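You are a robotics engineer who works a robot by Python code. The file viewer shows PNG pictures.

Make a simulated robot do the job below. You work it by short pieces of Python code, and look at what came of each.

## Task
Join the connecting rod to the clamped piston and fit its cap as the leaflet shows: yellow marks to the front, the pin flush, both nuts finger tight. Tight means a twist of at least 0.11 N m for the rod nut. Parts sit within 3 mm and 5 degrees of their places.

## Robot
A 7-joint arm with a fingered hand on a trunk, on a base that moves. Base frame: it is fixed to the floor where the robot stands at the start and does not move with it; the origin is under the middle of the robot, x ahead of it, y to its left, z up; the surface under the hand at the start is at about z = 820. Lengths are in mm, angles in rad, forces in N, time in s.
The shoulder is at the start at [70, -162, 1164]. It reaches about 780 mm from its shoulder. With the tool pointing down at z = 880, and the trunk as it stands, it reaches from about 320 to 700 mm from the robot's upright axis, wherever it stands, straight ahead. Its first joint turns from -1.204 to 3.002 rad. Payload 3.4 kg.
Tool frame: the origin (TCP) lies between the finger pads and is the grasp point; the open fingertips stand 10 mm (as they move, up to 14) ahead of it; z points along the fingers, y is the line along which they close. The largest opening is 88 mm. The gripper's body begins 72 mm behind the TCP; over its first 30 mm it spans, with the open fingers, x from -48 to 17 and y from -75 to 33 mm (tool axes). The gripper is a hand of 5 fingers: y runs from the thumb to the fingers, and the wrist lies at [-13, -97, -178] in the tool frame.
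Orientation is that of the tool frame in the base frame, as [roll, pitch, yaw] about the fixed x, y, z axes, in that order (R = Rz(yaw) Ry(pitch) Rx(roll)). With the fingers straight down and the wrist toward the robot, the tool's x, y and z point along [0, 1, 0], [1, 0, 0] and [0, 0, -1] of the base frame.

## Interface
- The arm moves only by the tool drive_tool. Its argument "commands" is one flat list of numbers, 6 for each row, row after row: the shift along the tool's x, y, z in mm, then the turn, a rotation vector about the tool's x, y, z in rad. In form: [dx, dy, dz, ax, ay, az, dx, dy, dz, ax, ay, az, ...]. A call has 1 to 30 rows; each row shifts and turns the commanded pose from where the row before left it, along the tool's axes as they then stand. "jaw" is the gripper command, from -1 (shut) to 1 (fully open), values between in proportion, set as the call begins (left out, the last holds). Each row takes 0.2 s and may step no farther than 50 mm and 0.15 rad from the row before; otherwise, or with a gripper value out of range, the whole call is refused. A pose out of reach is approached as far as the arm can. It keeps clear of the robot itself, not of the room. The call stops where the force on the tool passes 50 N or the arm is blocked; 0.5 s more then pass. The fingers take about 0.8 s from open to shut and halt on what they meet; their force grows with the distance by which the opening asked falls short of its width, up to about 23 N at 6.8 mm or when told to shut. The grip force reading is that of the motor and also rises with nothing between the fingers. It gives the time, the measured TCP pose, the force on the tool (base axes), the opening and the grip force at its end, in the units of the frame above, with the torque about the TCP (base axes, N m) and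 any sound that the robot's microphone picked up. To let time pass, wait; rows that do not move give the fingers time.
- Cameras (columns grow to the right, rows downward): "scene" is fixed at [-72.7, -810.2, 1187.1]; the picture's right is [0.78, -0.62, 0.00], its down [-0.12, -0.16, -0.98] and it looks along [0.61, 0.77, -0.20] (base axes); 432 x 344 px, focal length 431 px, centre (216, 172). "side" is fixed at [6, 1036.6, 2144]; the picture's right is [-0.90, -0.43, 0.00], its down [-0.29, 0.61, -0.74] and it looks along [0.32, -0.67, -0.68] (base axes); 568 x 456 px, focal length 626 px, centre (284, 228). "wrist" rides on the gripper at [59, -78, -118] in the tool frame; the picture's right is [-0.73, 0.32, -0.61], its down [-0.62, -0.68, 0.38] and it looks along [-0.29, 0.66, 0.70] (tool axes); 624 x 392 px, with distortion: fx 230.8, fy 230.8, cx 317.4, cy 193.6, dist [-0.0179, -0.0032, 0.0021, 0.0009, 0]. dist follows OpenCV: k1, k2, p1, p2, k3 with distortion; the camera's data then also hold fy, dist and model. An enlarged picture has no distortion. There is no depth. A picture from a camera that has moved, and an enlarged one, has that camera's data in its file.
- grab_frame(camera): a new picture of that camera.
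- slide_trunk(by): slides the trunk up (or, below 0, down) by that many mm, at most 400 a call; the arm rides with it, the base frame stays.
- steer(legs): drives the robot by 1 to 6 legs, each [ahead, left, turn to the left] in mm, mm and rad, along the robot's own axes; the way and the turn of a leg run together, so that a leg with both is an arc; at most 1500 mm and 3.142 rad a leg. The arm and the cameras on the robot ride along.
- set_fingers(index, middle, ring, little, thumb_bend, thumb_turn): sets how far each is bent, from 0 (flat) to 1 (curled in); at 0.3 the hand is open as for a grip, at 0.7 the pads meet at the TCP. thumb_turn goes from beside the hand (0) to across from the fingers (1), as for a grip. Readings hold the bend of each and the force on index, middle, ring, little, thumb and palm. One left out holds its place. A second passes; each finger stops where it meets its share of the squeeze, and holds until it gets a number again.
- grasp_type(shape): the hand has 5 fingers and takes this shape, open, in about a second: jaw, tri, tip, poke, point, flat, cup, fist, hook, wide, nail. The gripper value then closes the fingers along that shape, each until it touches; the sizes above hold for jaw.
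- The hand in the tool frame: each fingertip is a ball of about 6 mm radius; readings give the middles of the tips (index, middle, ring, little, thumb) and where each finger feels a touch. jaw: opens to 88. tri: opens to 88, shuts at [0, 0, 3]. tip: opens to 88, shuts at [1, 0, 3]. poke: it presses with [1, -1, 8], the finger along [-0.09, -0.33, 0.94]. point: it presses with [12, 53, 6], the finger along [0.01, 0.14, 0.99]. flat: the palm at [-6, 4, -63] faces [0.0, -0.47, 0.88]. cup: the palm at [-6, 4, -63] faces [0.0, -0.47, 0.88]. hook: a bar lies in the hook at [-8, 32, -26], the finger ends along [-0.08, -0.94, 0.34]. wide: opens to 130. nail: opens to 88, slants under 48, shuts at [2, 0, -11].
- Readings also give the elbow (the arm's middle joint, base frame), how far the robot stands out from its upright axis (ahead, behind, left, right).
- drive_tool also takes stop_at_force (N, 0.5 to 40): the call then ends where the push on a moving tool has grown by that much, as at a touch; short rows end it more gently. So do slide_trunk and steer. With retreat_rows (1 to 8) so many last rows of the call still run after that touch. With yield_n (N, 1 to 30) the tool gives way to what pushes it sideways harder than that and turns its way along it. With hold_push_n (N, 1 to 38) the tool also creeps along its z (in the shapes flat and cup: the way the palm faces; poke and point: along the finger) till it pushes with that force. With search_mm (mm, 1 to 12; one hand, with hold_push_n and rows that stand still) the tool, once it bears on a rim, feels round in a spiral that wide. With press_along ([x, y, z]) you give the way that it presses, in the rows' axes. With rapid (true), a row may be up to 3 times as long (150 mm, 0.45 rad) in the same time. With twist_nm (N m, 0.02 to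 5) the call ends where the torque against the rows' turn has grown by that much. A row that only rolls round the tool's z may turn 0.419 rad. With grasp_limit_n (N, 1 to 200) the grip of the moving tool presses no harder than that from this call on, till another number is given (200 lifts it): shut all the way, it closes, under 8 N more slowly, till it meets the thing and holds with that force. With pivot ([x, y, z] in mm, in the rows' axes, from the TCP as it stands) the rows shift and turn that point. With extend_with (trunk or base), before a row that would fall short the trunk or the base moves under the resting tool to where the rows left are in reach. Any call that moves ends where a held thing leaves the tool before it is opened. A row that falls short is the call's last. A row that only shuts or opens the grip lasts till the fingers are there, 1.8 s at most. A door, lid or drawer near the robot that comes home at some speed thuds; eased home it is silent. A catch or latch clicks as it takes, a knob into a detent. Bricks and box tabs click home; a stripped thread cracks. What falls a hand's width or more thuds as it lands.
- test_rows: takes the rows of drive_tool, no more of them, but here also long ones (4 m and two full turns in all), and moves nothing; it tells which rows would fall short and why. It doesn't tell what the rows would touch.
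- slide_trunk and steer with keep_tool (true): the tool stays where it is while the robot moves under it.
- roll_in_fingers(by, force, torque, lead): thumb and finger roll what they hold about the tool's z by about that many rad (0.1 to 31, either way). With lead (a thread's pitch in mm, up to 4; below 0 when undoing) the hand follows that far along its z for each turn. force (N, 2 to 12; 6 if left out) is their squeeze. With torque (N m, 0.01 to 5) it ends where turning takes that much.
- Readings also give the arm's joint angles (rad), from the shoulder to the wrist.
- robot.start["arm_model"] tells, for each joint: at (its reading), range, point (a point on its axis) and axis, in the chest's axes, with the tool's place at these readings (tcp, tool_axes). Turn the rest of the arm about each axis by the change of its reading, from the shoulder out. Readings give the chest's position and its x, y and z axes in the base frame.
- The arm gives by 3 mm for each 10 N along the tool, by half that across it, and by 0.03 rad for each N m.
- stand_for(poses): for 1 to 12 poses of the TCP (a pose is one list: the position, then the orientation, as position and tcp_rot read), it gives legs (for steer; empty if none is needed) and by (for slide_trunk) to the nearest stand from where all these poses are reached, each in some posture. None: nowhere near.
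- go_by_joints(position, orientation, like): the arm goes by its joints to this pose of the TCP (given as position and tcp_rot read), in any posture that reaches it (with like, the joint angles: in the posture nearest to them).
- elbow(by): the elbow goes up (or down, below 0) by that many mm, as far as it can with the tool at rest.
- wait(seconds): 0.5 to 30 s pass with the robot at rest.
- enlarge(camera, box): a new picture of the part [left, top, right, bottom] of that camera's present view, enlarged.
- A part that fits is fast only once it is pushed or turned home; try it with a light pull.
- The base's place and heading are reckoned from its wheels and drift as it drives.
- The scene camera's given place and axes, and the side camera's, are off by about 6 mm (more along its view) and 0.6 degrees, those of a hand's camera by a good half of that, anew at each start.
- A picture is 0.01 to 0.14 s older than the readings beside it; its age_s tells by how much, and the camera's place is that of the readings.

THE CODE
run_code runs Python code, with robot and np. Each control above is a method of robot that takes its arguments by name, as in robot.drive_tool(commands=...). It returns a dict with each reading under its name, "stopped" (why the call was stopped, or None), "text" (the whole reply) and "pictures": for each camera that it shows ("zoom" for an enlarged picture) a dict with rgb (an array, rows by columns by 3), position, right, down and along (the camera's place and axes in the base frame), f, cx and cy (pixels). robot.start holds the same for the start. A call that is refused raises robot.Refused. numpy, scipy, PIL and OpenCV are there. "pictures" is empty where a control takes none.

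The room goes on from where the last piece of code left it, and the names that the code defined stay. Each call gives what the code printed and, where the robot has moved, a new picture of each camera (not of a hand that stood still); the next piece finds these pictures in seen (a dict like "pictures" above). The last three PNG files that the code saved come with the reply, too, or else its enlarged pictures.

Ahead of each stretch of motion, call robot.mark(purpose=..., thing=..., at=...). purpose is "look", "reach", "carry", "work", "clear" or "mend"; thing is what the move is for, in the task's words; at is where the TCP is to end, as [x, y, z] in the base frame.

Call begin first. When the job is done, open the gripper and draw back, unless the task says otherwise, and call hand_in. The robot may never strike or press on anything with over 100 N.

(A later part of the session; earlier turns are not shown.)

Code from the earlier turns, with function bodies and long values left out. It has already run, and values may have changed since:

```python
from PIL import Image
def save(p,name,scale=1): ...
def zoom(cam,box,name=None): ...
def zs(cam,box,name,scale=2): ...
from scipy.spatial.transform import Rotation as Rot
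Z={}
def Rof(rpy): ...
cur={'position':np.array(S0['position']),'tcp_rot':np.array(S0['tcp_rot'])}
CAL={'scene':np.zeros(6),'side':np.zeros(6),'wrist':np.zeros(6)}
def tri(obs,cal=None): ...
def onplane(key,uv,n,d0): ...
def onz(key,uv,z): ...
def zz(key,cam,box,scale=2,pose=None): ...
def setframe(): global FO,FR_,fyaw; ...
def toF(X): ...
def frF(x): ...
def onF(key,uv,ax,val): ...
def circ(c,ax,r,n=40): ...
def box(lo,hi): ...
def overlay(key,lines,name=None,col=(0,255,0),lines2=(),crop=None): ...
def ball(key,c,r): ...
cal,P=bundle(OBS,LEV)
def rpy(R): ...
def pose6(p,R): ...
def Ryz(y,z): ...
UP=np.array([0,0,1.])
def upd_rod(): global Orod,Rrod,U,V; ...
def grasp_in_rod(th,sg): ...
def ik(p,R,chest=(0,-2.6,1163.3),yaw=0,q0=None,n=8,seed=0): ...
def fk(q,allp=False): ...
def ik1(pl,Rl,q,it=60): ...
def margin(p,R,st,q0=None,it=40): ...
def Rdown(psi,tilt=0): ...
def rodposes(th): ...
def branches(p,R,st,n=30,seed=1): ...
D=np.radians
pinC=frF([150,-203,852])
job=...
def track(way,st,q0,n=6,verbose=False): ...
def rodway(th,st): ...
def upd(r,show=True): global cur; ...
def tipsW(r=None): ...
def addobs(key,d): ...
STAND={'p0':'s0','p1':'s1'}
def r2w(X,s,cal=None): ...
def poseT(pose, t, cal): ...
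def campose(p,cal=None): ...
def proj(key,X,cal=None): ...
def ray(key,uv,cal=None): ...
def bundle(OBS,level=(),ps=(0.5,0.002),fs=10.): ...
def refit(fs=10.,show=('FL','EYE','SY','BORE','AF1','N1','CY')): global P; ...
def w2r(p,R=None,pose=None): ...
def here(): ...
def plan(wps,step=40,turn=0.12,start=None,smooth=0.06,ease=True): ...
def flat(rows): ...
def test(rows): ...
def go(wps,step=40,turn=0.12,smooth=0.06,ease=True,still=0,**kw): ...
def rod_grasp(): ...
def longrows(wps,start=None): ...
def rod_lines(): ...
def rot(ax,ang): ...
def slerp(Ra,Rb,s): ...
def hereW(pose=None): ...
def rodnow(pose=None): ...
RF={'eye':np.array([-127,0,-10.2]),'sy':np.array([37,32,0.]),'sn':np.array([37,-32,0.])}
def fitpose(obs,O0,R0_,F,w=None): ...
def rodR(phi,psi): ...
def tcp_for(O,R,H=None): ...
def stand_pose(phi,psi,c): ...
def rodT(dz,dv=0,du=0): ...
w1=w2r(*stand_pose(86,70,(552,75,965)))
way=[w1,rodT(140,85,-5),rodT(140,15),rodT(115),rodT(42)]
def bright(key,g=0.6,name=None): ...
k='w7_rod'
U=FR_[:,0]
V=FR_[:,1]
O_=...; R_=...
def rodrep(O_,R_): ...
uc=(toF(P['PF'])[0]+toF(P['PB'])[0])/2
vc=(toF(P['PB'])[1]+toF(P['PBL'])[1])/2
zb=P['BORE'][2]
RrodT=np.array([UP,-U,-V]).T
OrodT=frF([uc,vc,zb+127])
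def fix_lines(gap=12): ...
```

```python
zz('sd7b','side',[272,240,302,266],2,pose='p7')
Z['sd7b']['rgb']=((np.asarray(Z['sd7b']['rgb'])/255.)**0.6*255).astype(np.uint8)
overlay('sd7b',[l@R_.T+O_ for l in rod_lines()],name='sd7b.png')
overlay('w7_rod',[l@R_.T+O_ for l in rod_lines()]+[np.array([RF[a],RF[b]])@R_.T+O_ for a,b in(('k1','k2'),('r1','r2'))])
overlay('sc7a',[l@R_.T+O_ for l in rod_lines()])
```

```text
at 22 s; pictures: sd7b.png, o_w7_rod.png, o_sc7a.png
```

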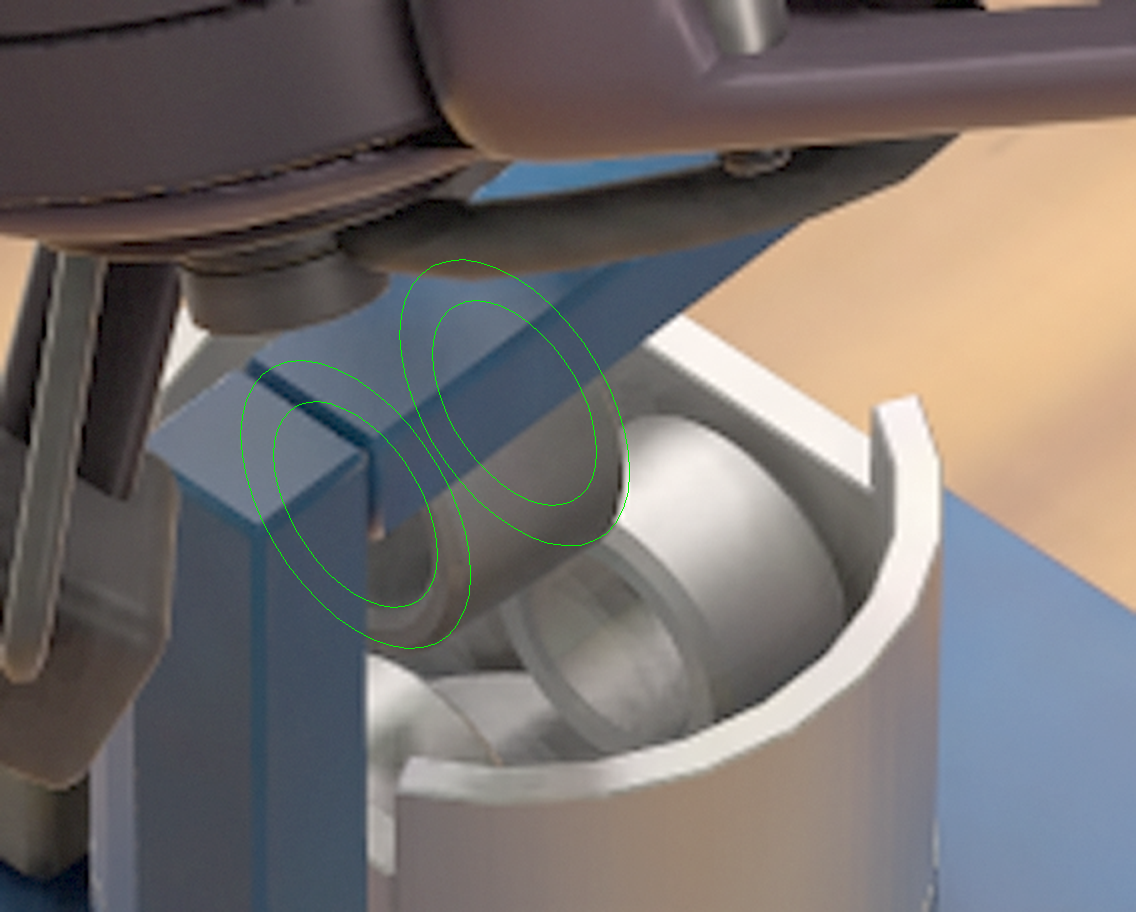

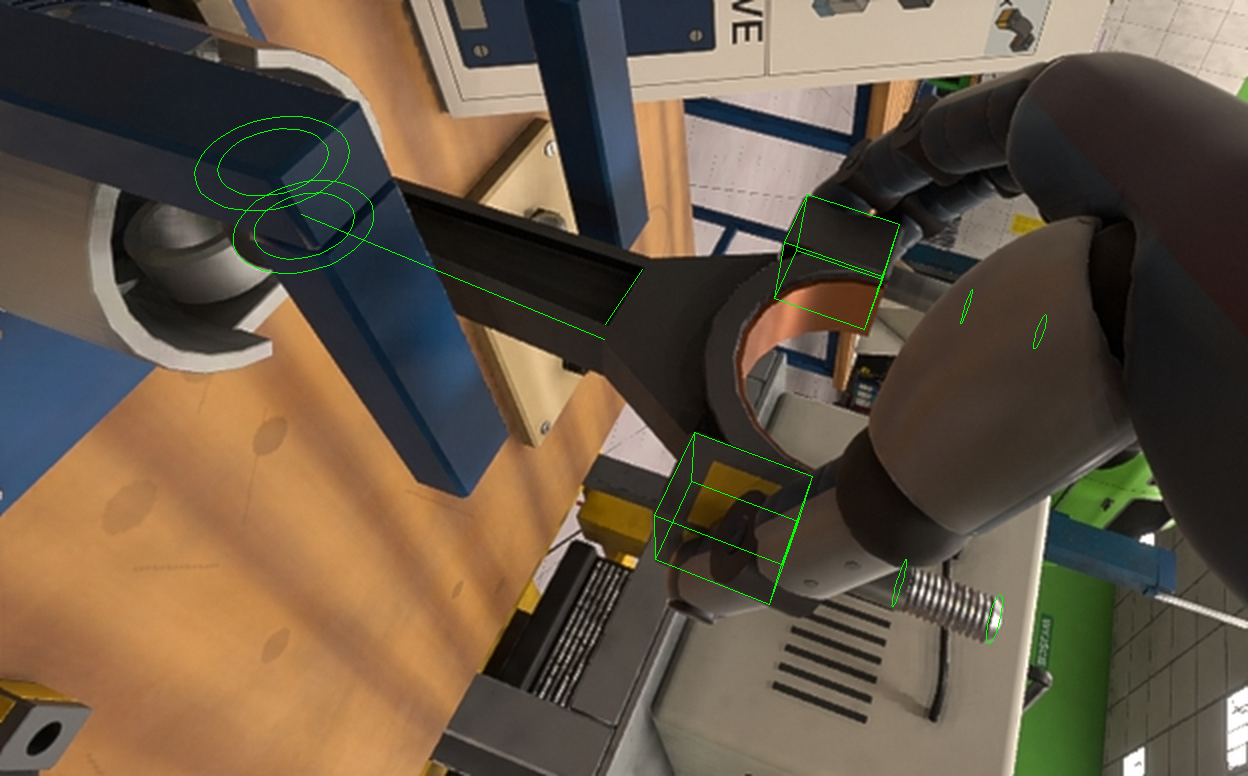

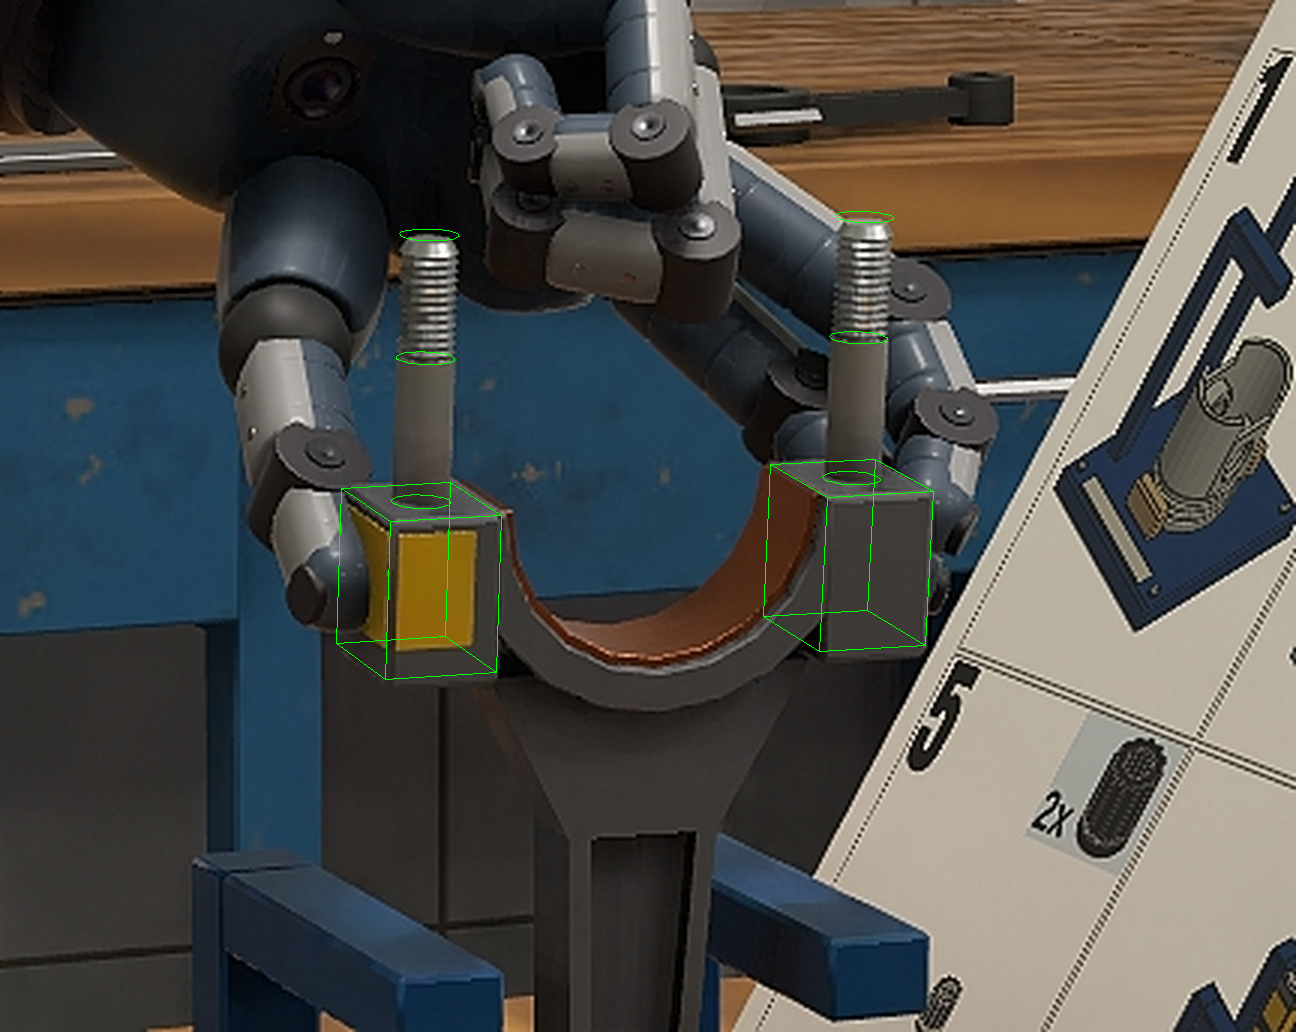

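```python
def setH(O_,R_,pose):
    p,R=hereW(pose); return (R.T@(O_-p),R.T@R_)
Hrod=setH(O_,R_,'p7'); print(Hrod)
def rodT(dz,dv=0,du=0,tilt=0,pose='p7'): return w2r(*tcp_for(OrodT+UP*dz+V*dv+U*du,rot(U,tilt)@RrodT),pose=pose)
r=go([rodT(32,tilt=D(-0.7))],step=8,turn=0.04,still=2)
STAND['p8']='s1'
O_,R_=rodnow('p7'); rodrep(O_,R_)
def dark(key,g=0.6): Z[key]['rgb']=((np.asarray(Z[key]['rgb'])/255.)**g*255).astype(np.uint8)
zz('sd8b','side',[272,240,302,266],2,pose='p8'); dark('sd8b')
zz('sc8b','scene',[195,130,275,240],3,pose='p8'); dark('sc8b')
zz('w8','wrist',[60,110,400,345],2,pose='p8'); dark('w8')
CAL['p8']=CAL['p7'].copy()
for k in('sd8b','sc8b','w8'): overlay(k,[l@R_.T+O_ for l in rod_lines()]+[np.array([RF[a],RF[b]])@R_.T+O_ for a,b in(('k1','k2'),('r1','r2'))],name=k+'.png')
```

```text
(array([-9.159,  0.849, -1.515]), array([[-0.851, -0.005, -0.525],
       [ 0.012, -1.   , -0.01 ],
       [-0.525, -0.015,  0.851]]))
{'stopped': None, 'clock': 23.3, 'position': [537.7, -98.1, 1019.2], 'tcp_rot': [3.117, 1.028, 1.25], 'force': [0.6, -0.3, -4.4], 'wrist_torque': [-0.01, -0.05, -0.03], 'gripper_width': 74.9, 'finger_force': 23.3}
err [-0.2 -0.2  0.4] [ 0. -2.  5.] q [1.791, 0.112, -2.265, 1.026, -2.262, 1.19, -2.477]
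big end [   5.    -5.1 1028. ] eye [  5.3  -6.6 901. ] rot err deg (u,v,z) [-0.65 -0.12  0.29]
at 23 s; pictures: scene, wrist, side, sd8b.png, sc8b.png, w8.png
```

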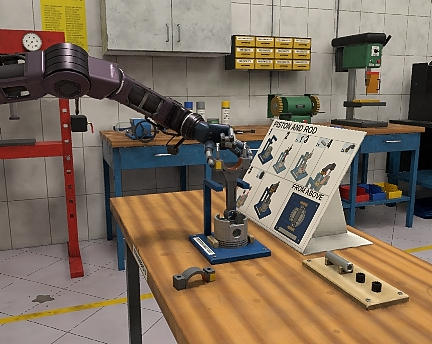

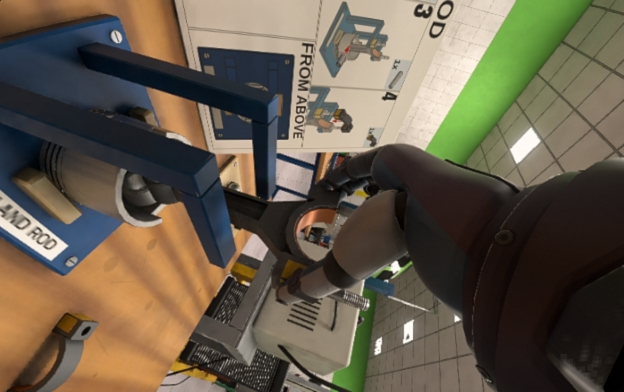

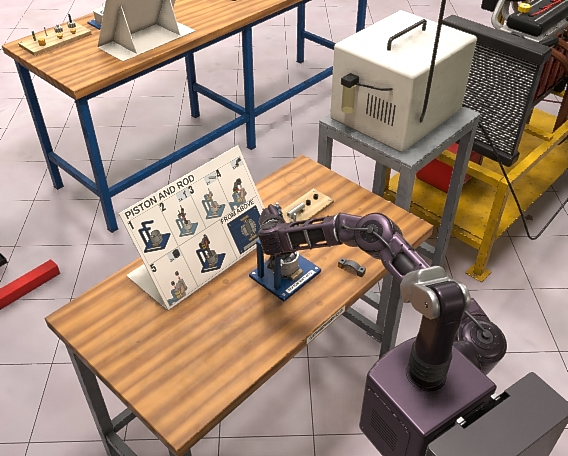

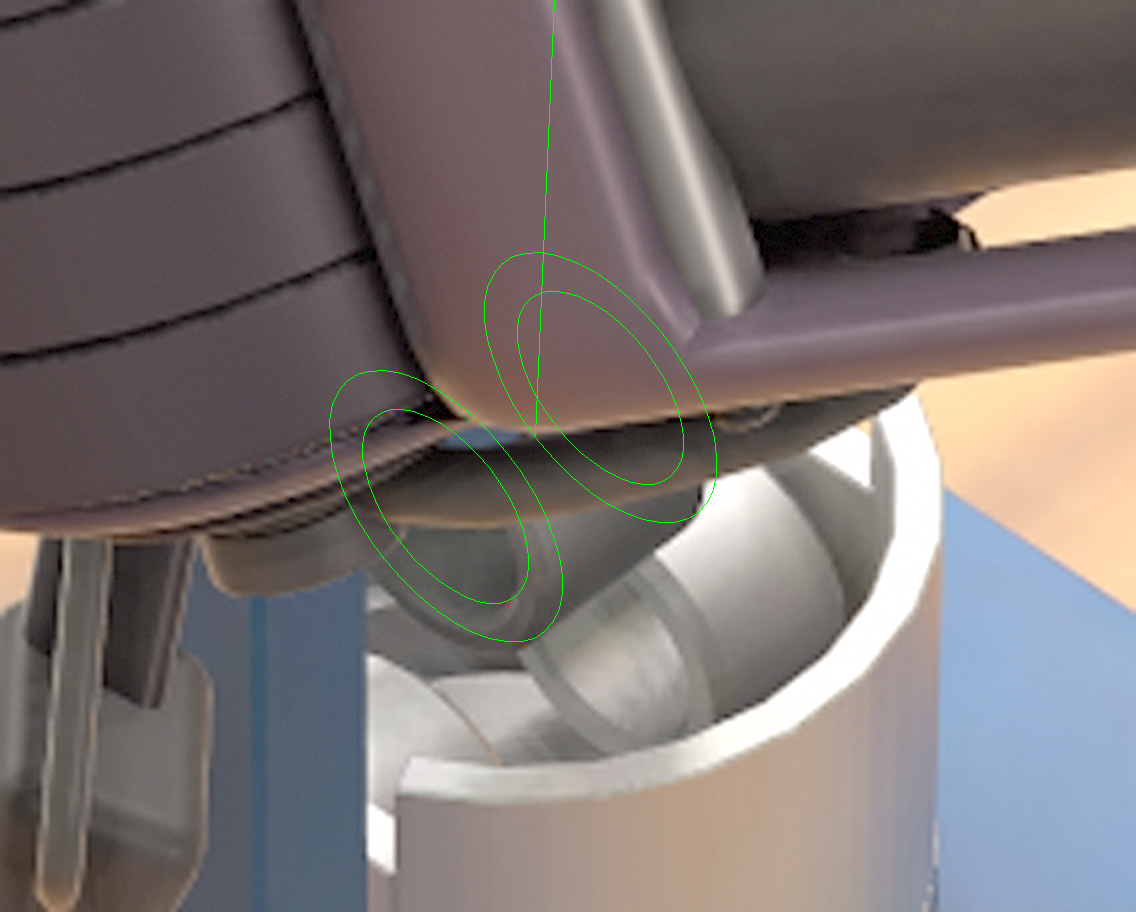

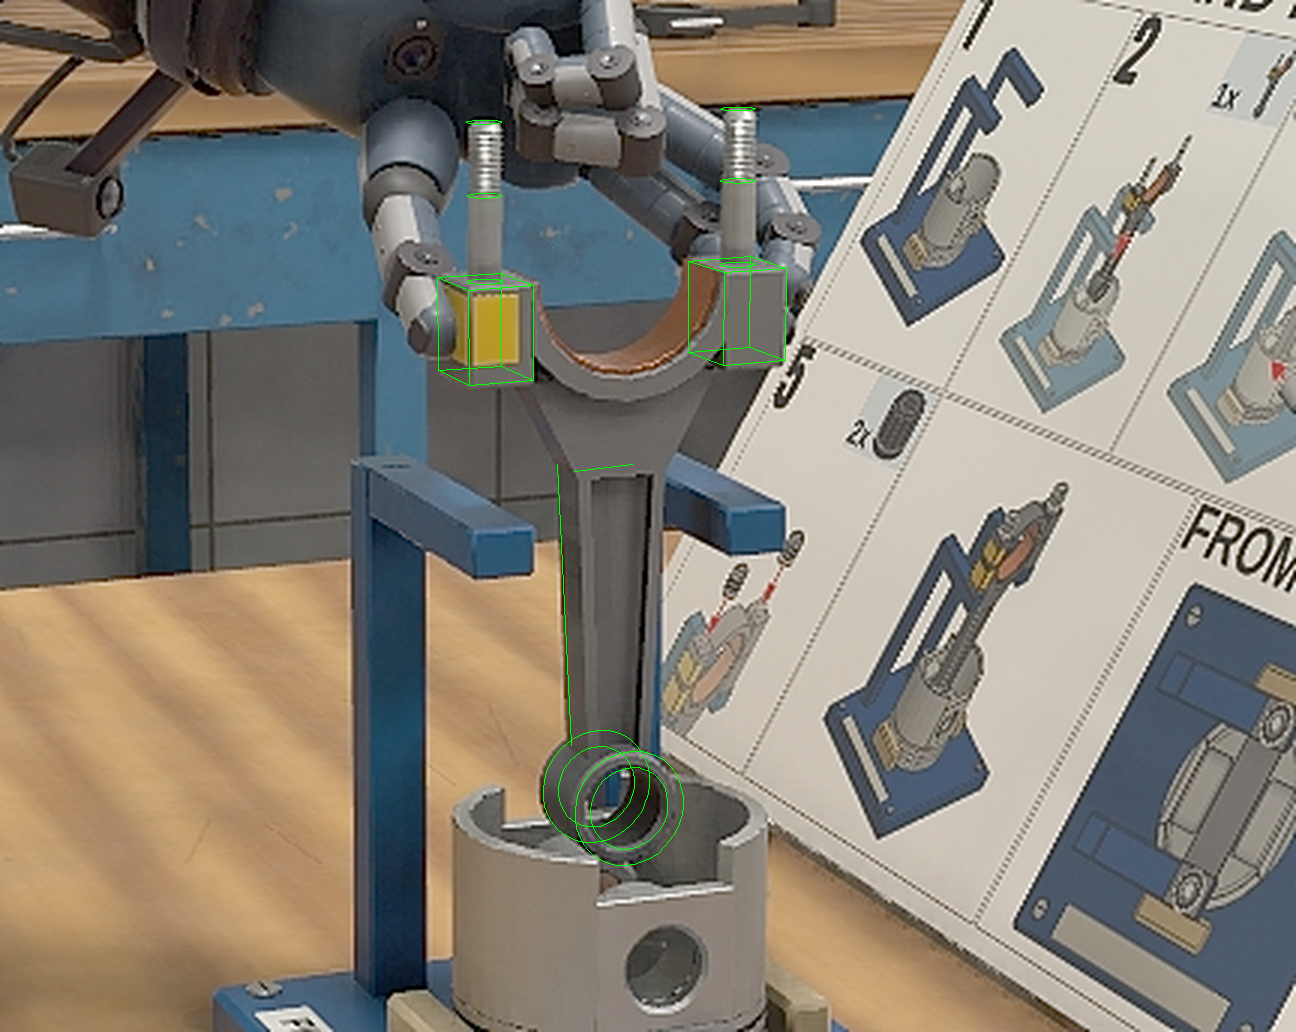

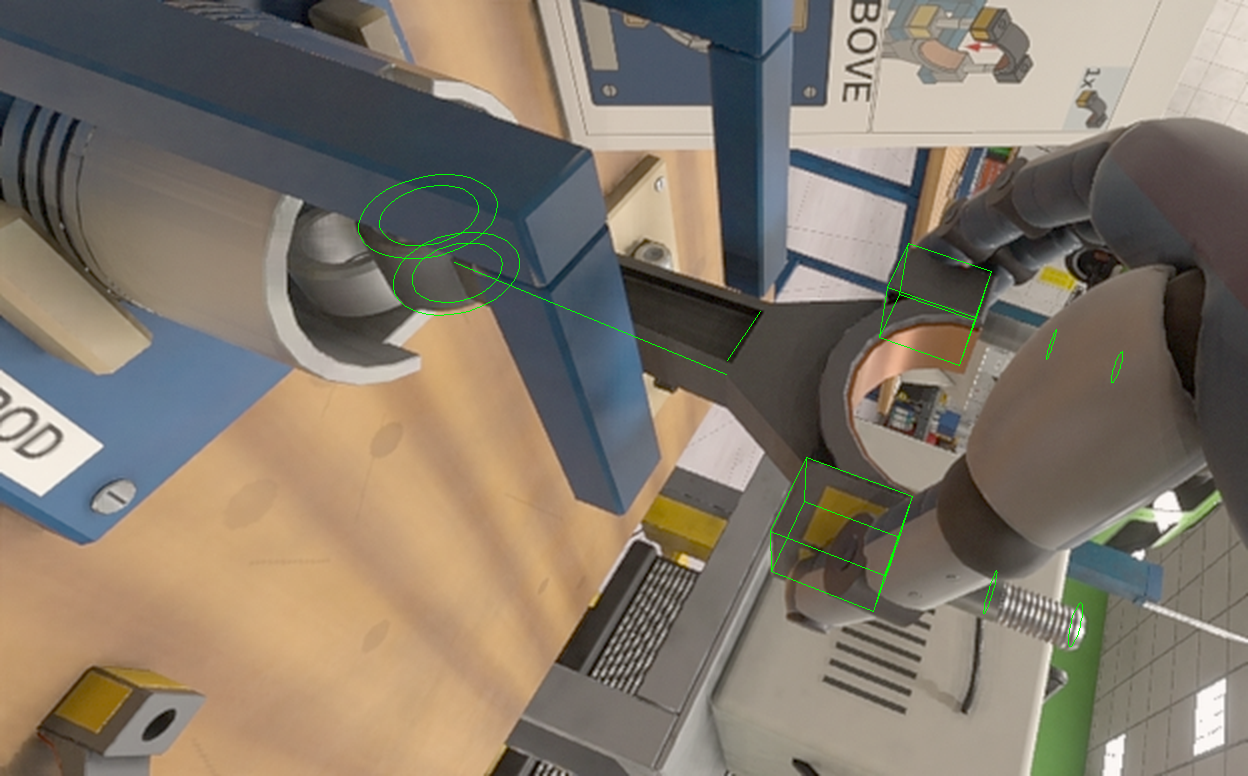

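```python
r=go([rodT(-2.5,dv=0.2,tilt=D(-0.55))],step=5,turn=0.04,ease=False,stop_at_force=3.5)
print(r['text'])
STAND['p9']='s1'; CAL['p9']=CAL['p7'].copy()
O_,R_=rodnow('p7'); rodrep(O_,R_)
zz('sc9','scene',[195,140,275,250],3,pose='p9'); dark('sc9')
zz('w9','wrist',[60,110,400,345],2,pose='p9'); dark('w9')
for k in('sc9','w9'): overlay(k,[l@RrodT.T+OrodT for l in rod_lines()],name=k+'.png')
```

```text
{'stopped': None, 'clock': 25.1, 'position': [537.2, -97.1, 985.2], 'tcp_rot': [3.119, 1.028, 1.241], 'force': [0.9, -0.1, -3.4], 'wrist_torque': [-0.02, 0.01, 0.02], 'gripper_width': 74.9, 'finger_force': 22.9}
err [-0.8  0.5  0.9] [-2. -0. -6.] q [1.721, 0.087, -2.285, 0.979, -2.293, 1.176, -2.431]
clock: 25.1
position: [537.2, -97.1, 985.2]
tcp_rot: [3.119, 1.028, 1.241]
force: [0.9, -0.1, -3.4]
wrist_torque: [-0.02, 0.01, 0.02]
gripper_width: 74.9
finger_force: 22.9
shape: tri
bend: [0.37, 0.36, 1.0, 1.0, 0.37, 0.98]
finger forces: [12.2, 10.3, 0.0, 0.0, 22.1, 0.0]
fingertips: [[7.9, 42.0, 2.7], [-6.9, 42.1, 4.3], [-22.2, -3.8, -54.5], [-31.1, -4.1, -58.8], [0.9, -43.2, 3.4]]
touch: [[7.8, 38.9, 0.8], [-7.0, 39.2, 4.1], -, -, [1.7, -41.6, -4.6]]
joint angles: [1.721, 0.087, -2.285, 0.979, -2.293, 1.176, -2.431]
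elbow: [247.8, 61.3, 1189.1]
joints allow a turn about the tool's z of: [0.873, -0.349]
trunk travel left (down, up): [-650.0, 290.0]
robot x, y, heading: [8.2, 389.5, -0.532]
stands out: [765.0, 261.0, 261.0, 261.0]
chest position: [7.9, 393.3, 1164.3]
chest axes: [[0.8597, -0.5108, -0.0022], [0.5108, 0.8597, 0.0011], [0.0013, -0.002, 1.0]]
big end [  4.2  -4.4 994. ] eye [  4.3  -5.8 867. ] rot err deg (u,v,z) [-0.65 -0.05 -0.32]
at 25 s; pictures: scene, wrist, side, sc9.png, w9.png
```

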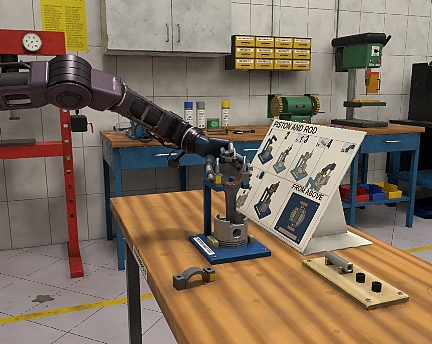

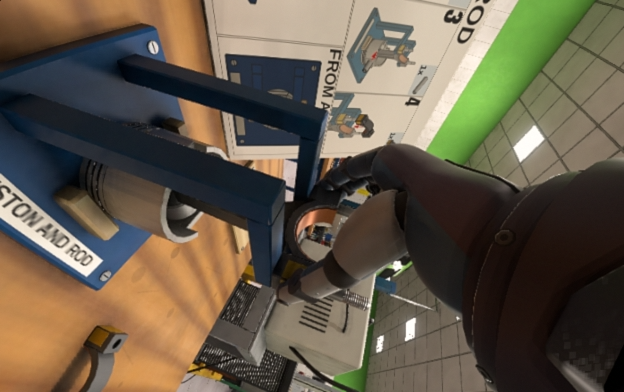

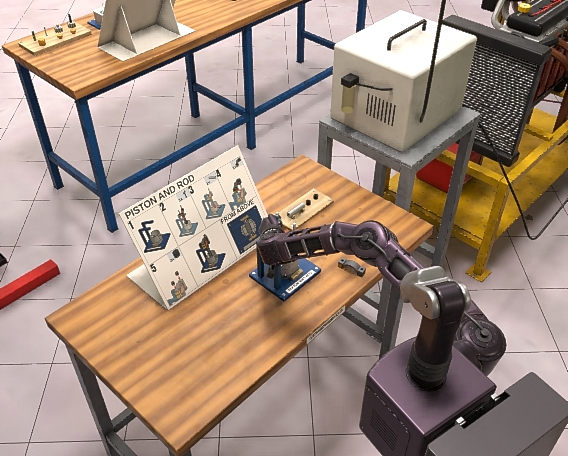

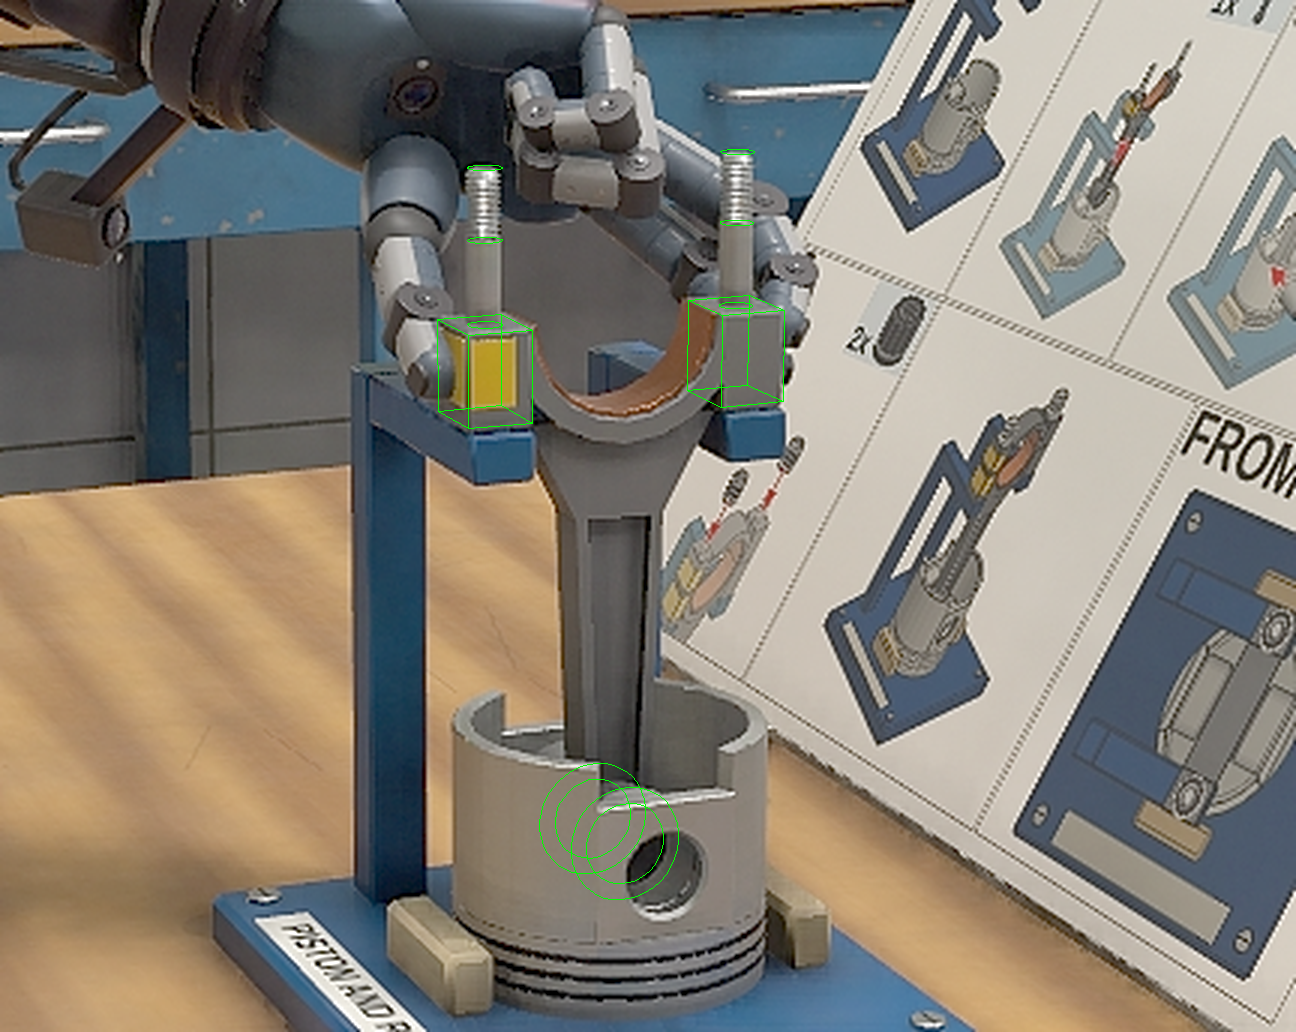

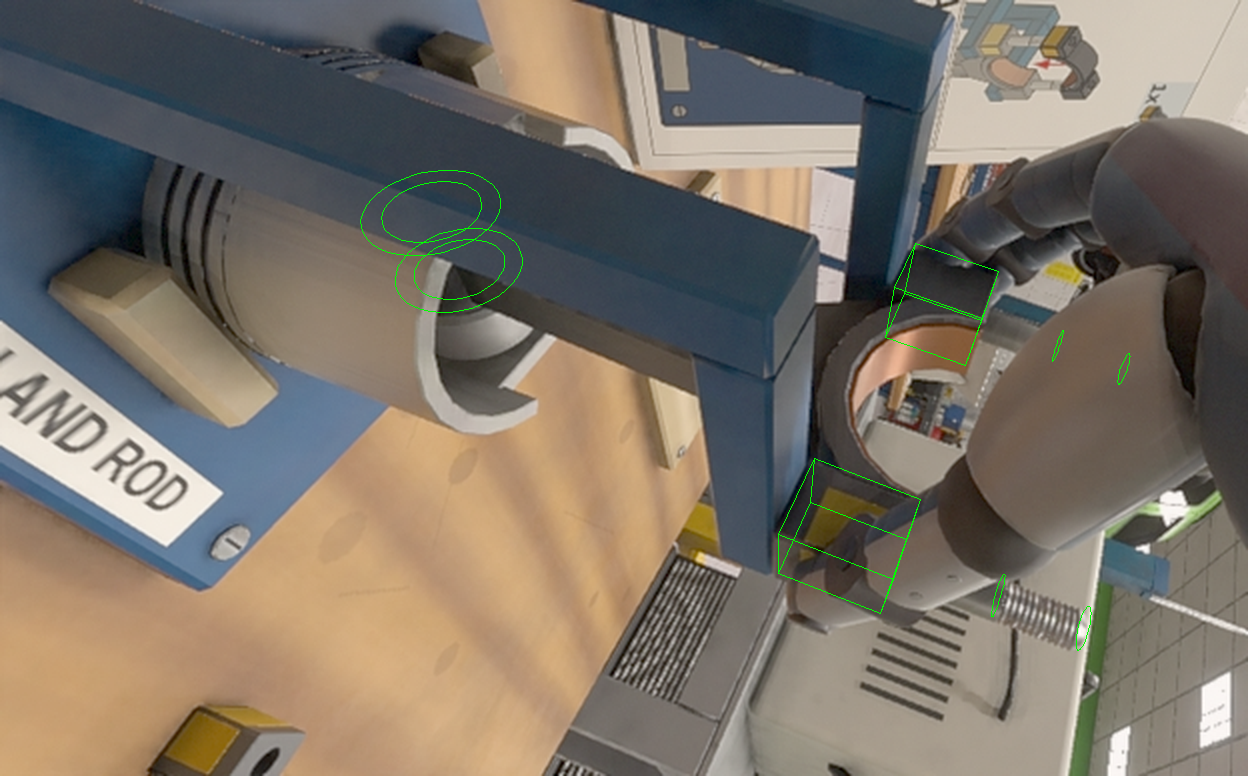

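```python
p,R=here()
r=upd(robot.drive_tool(commands=flat([np.r_[R.T@(-UP*1.0+U*0.4),0,0,0],np.zeros(6),np.zeros(6)]))); print(cur.get('mean force'),cur['finger forces'])
zz('sc9a','scene',[205,150,260,195],3,pose='p9'); dark('sc9a')
overlay('sc9a',[l@RrodT.T+OrodT for l in rod_lines()],name='sc9a.png')
```

```text
{'stopped': None, 'clock': 25.8, 'position': [537.4, -97.1, 984.8], 'tcp_rot': [3.117, 1.026, 1.24], 'force': [0.1, 0.5, -1.4], 'wrist_torque': [0.01, -0.07, -0.03], 'gripper_width': 74.9, 'finger_force': 22.7}
[-0.67, 0.64, -2.18] [11.8, 9.9, 0.0, 0.0, 22.8, 0.0]
at 26 s; pictures: scene, wrist, side, sc9a.png
```

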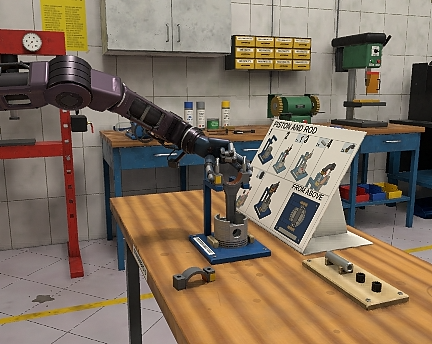

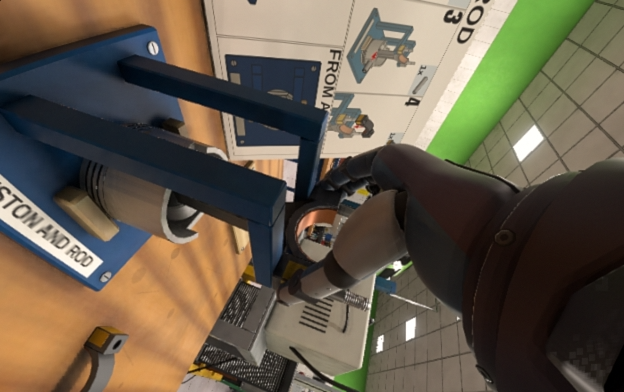

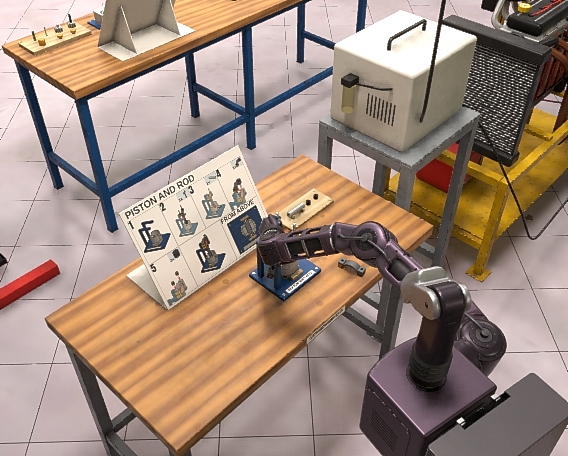

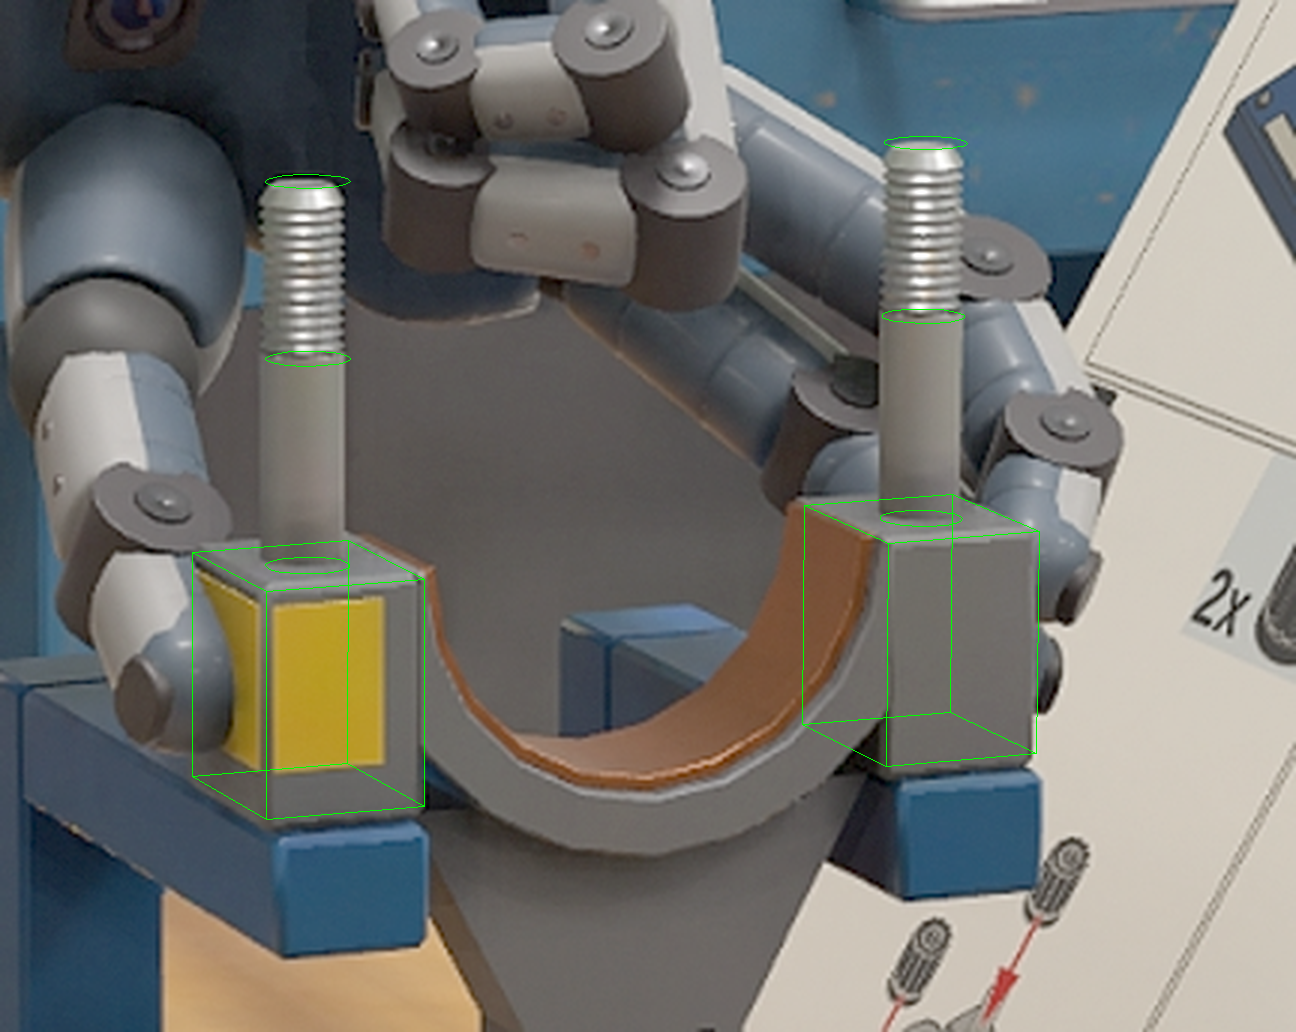

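```python
# pin geometry
Xa,e=tri({'sd_tray':(334,556),'w2_fix':(429,210)}); print('left end',toF(Xa),e)
zt=Xa[2]
print('right end',onF('sc_tray',(577,403),0,toF(Xa)[0]), toF(onz('sc_tray',(577,403),zt)))
for uv in[(520,164),(666,348)]: print(toF(onz('wr_tray',uv,zt)))
def equiv(st):
    b=np.array(cur['robot x, y, heading']); Rz=rot(UP,b[2]-st[2])
    return lambda w:(Rz@(w[0]-np.array([st[0],st[1],st[3]]))+np.array([b[0],b[1],0]),Rz@w[1])
cp=(P['CY']+P['CN'])/2
way=[(pinC+UP*230,Rdown(fyaw)),job['pinpick'],(pinC+UP*40,Rdown(fyaw)),job['pinin'],(frF([5,-80,869]),Rdown(fyaw,D(25))),job['pinpush'],(cp+UP*80,Rdown(D(-70))),job['cappick'],(cp+UP*60,Rdown(D(-140))),(cp+UP*130,Rdown(D(-200))),(cp+np.array([60,20,220]),Rdown(D(-250))),(frF([5,-5,1075]),Rdown(D(-288))),job['capplace'],(frF([5,-50,1080]),Rdown(D(-288))),(P['N2'],Rdown(D(-300)))]
for st in[(16,-109,0,0),(16,-109,-.15,0),(30,-60,0,0),(0,-150,0,0),(0,-150,0.15,0),(16,-109,0,50),(0,-150,0,50)]:
    f=equiv(st); r=robot.test_rows(commands=flat(longrows([f(w) for w in way]))); print(st,r['text'].split('\n')[0][:230])
```

```text
left end [ 149.234 -173.56   848.484] [0.005 0.005]
right end [ 149.234 -240.818  848.862] [ 149.809 -240.111  848.484]
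[ 148.495 -174.072  848.484]
[ 149.425 -240.771  848.484]
(16, -109, 0, 0) every row is in reach
(16, -109, -0.15, 0) every row is in reach
(30, -60, 0, 0) every row is in reach
(0, -150, 0, 0) every row is in reach
(0, -150, 0.15, 0) every row is in reach
(16, -109, 0, 50) every row is in reach
(0, -150, 0, 50) every row is in reach
at 26 s; pictures: scene, wrist, side
```

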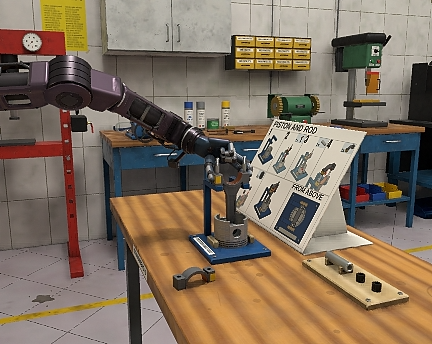

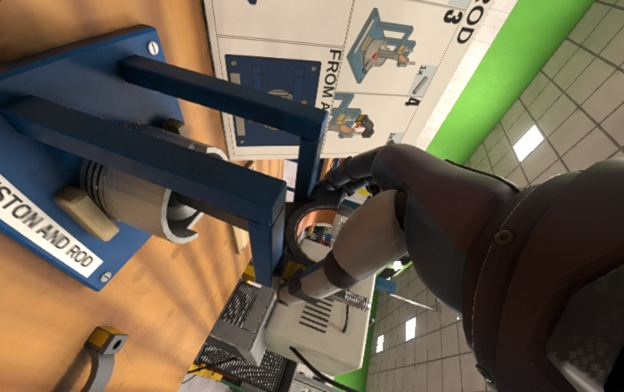

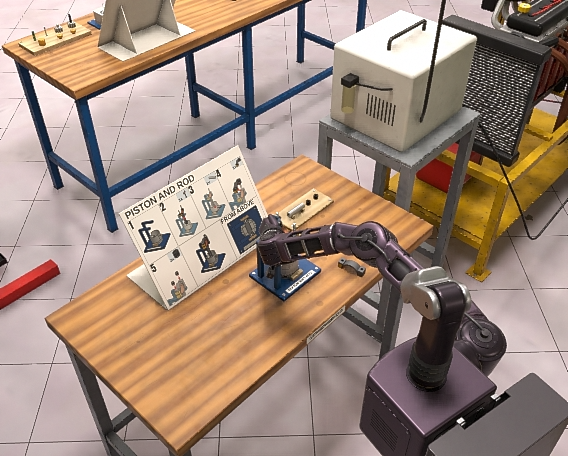

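```python
ST2=(10,-110,-0.05,0)
f=equiv(ST2); pinC=frF([149.3,-207.2,848.5])
endp=f((pinC+np.array([-60,0,255]),Rdown(fyaw))); print(endp[0],rpy(endp[1]))
p,R=here()
way=[(p-R[:,2]*45+UP*3,R),(p-R[:,2]*60+UP*70-U*20,slerp(R,endp[1],0.15)),endp]
rows,path=plan(way,step=32,turn=0.12,smooth=0.04); test(rows)
for pp,RR in path: print(toF(pp+np.array(cur['fingertips'])[0]@RR.T).round(0),end=' ')
robot.mark(purpose='clear',thing='connecting rod',at=[float(x) for x in endp[0]])
r=upd(robot.drive_tool(commands=[0]*6,jaw=1)); print(cur['fingertips'],cur['finger forces'])
```

```text
[ 383.667  -64.174 1103.5  ] [3.142 0.    0.775]
14 rows: every row is in reach
fingertips at the last pose, as now bent (base frame): [[421.0, -89.0, 1099.0], [410.0, -100.0, 1098.0], [367.0, -77.0, 1157.0], [361.0, -84.0, 1161.0], [356.0, -34.0, 1099.0]]
[ 45.   1. 977.] [ 45.  11. 984.] [ 44.  29. 998.] [  39.   42. 1024.] [  31.   46. 1054.] [  21.   47. 1077.] [   6.   39. 1084.] [ -11.   29. 1087.] [ -28.   19. 1089.] [ -45.    9. 1092.] [ -62.   -1. 1095.] [ -79.  -11. 1097.] [ -96.  -21. 1099.] [-107.  -27. 1100.] [-112.  -30. 1101.] {'stopped': None, 'clock': 27.9, 'position': [540.1, -97.4, 984.2], 'tcp_rot': [3.121, 1.027, 1.243], 'force': [0.1, 0.2, -0.5], 'wrist_torque': [0.0, -0.01, 0.01], 'gripper_width': 86.8, 'finger_force': 0.1}
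[[6.7, 47.4, 3.0], [-6.6, 48.9, 3.7], [-21.2, -5.9, -46.0], [-31.5, -5.9, -52.3], [0.1, -50.6, 1.0]] [0.1, 0.0, 0.0, 0.1, 0.3, 0.1]
at 28 s; pictures: scene, wrist, side
```

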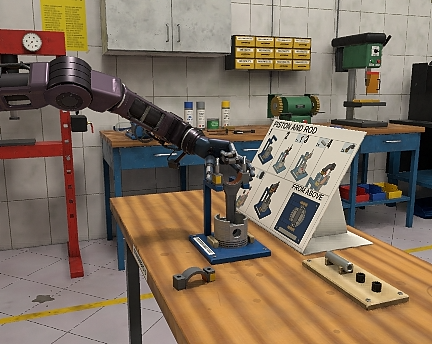

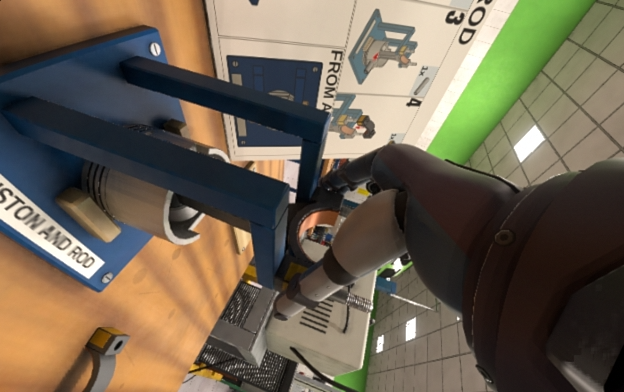

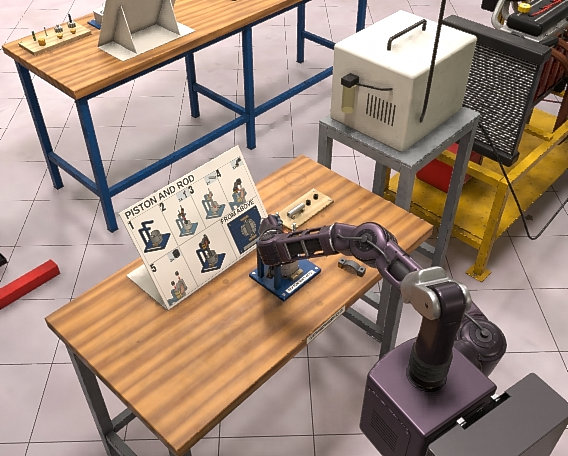

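```python
p,R=here()
way=[(p-R[:,2]*45+UP*3,R),(p-R[:,2]*60+UP*70-U*20,slerp(R,endp[1],0.15)),endp]
r=go(way,step=32,turn=0.12,smooth=0.04)
zz('sc10','scene',[205,150,265,240],3,pose='p9'); dark('sc10')
zz('sd10','side',[255,205,315,275],2,pose='p9'); dark('sd10')
STAND['p10']='s1'
zz('w10','wrist',[0,20,320,260],2,pose='p10')
for k in('sc10','sd10'): overlay(k,[l@RrodT.T+OrodT for l in rod_lines()],name=k+'.png')
```

```text
{'stopped': None, 'clock': 31.2, 'position': [382.7, -65.7, 1103.1], 'tcp_rot': [3.141, -0.002, 0.775], 'force': [0.5, 0.4, -0.3], 'wrist_torque': [0.0, 0.01, -0.04], 'gripper_width': 86.8, 'finger_force': 0.1}
err [-1.  -1.5 -0.4] [ 1. -2. -0.] q [2.227, 0.789, -2.094, 1.759, -1.747, 1.204, -1.906]
at 31 s; pictures: scene, wrist, side, w10.png, sc10.png, sd10.png
```

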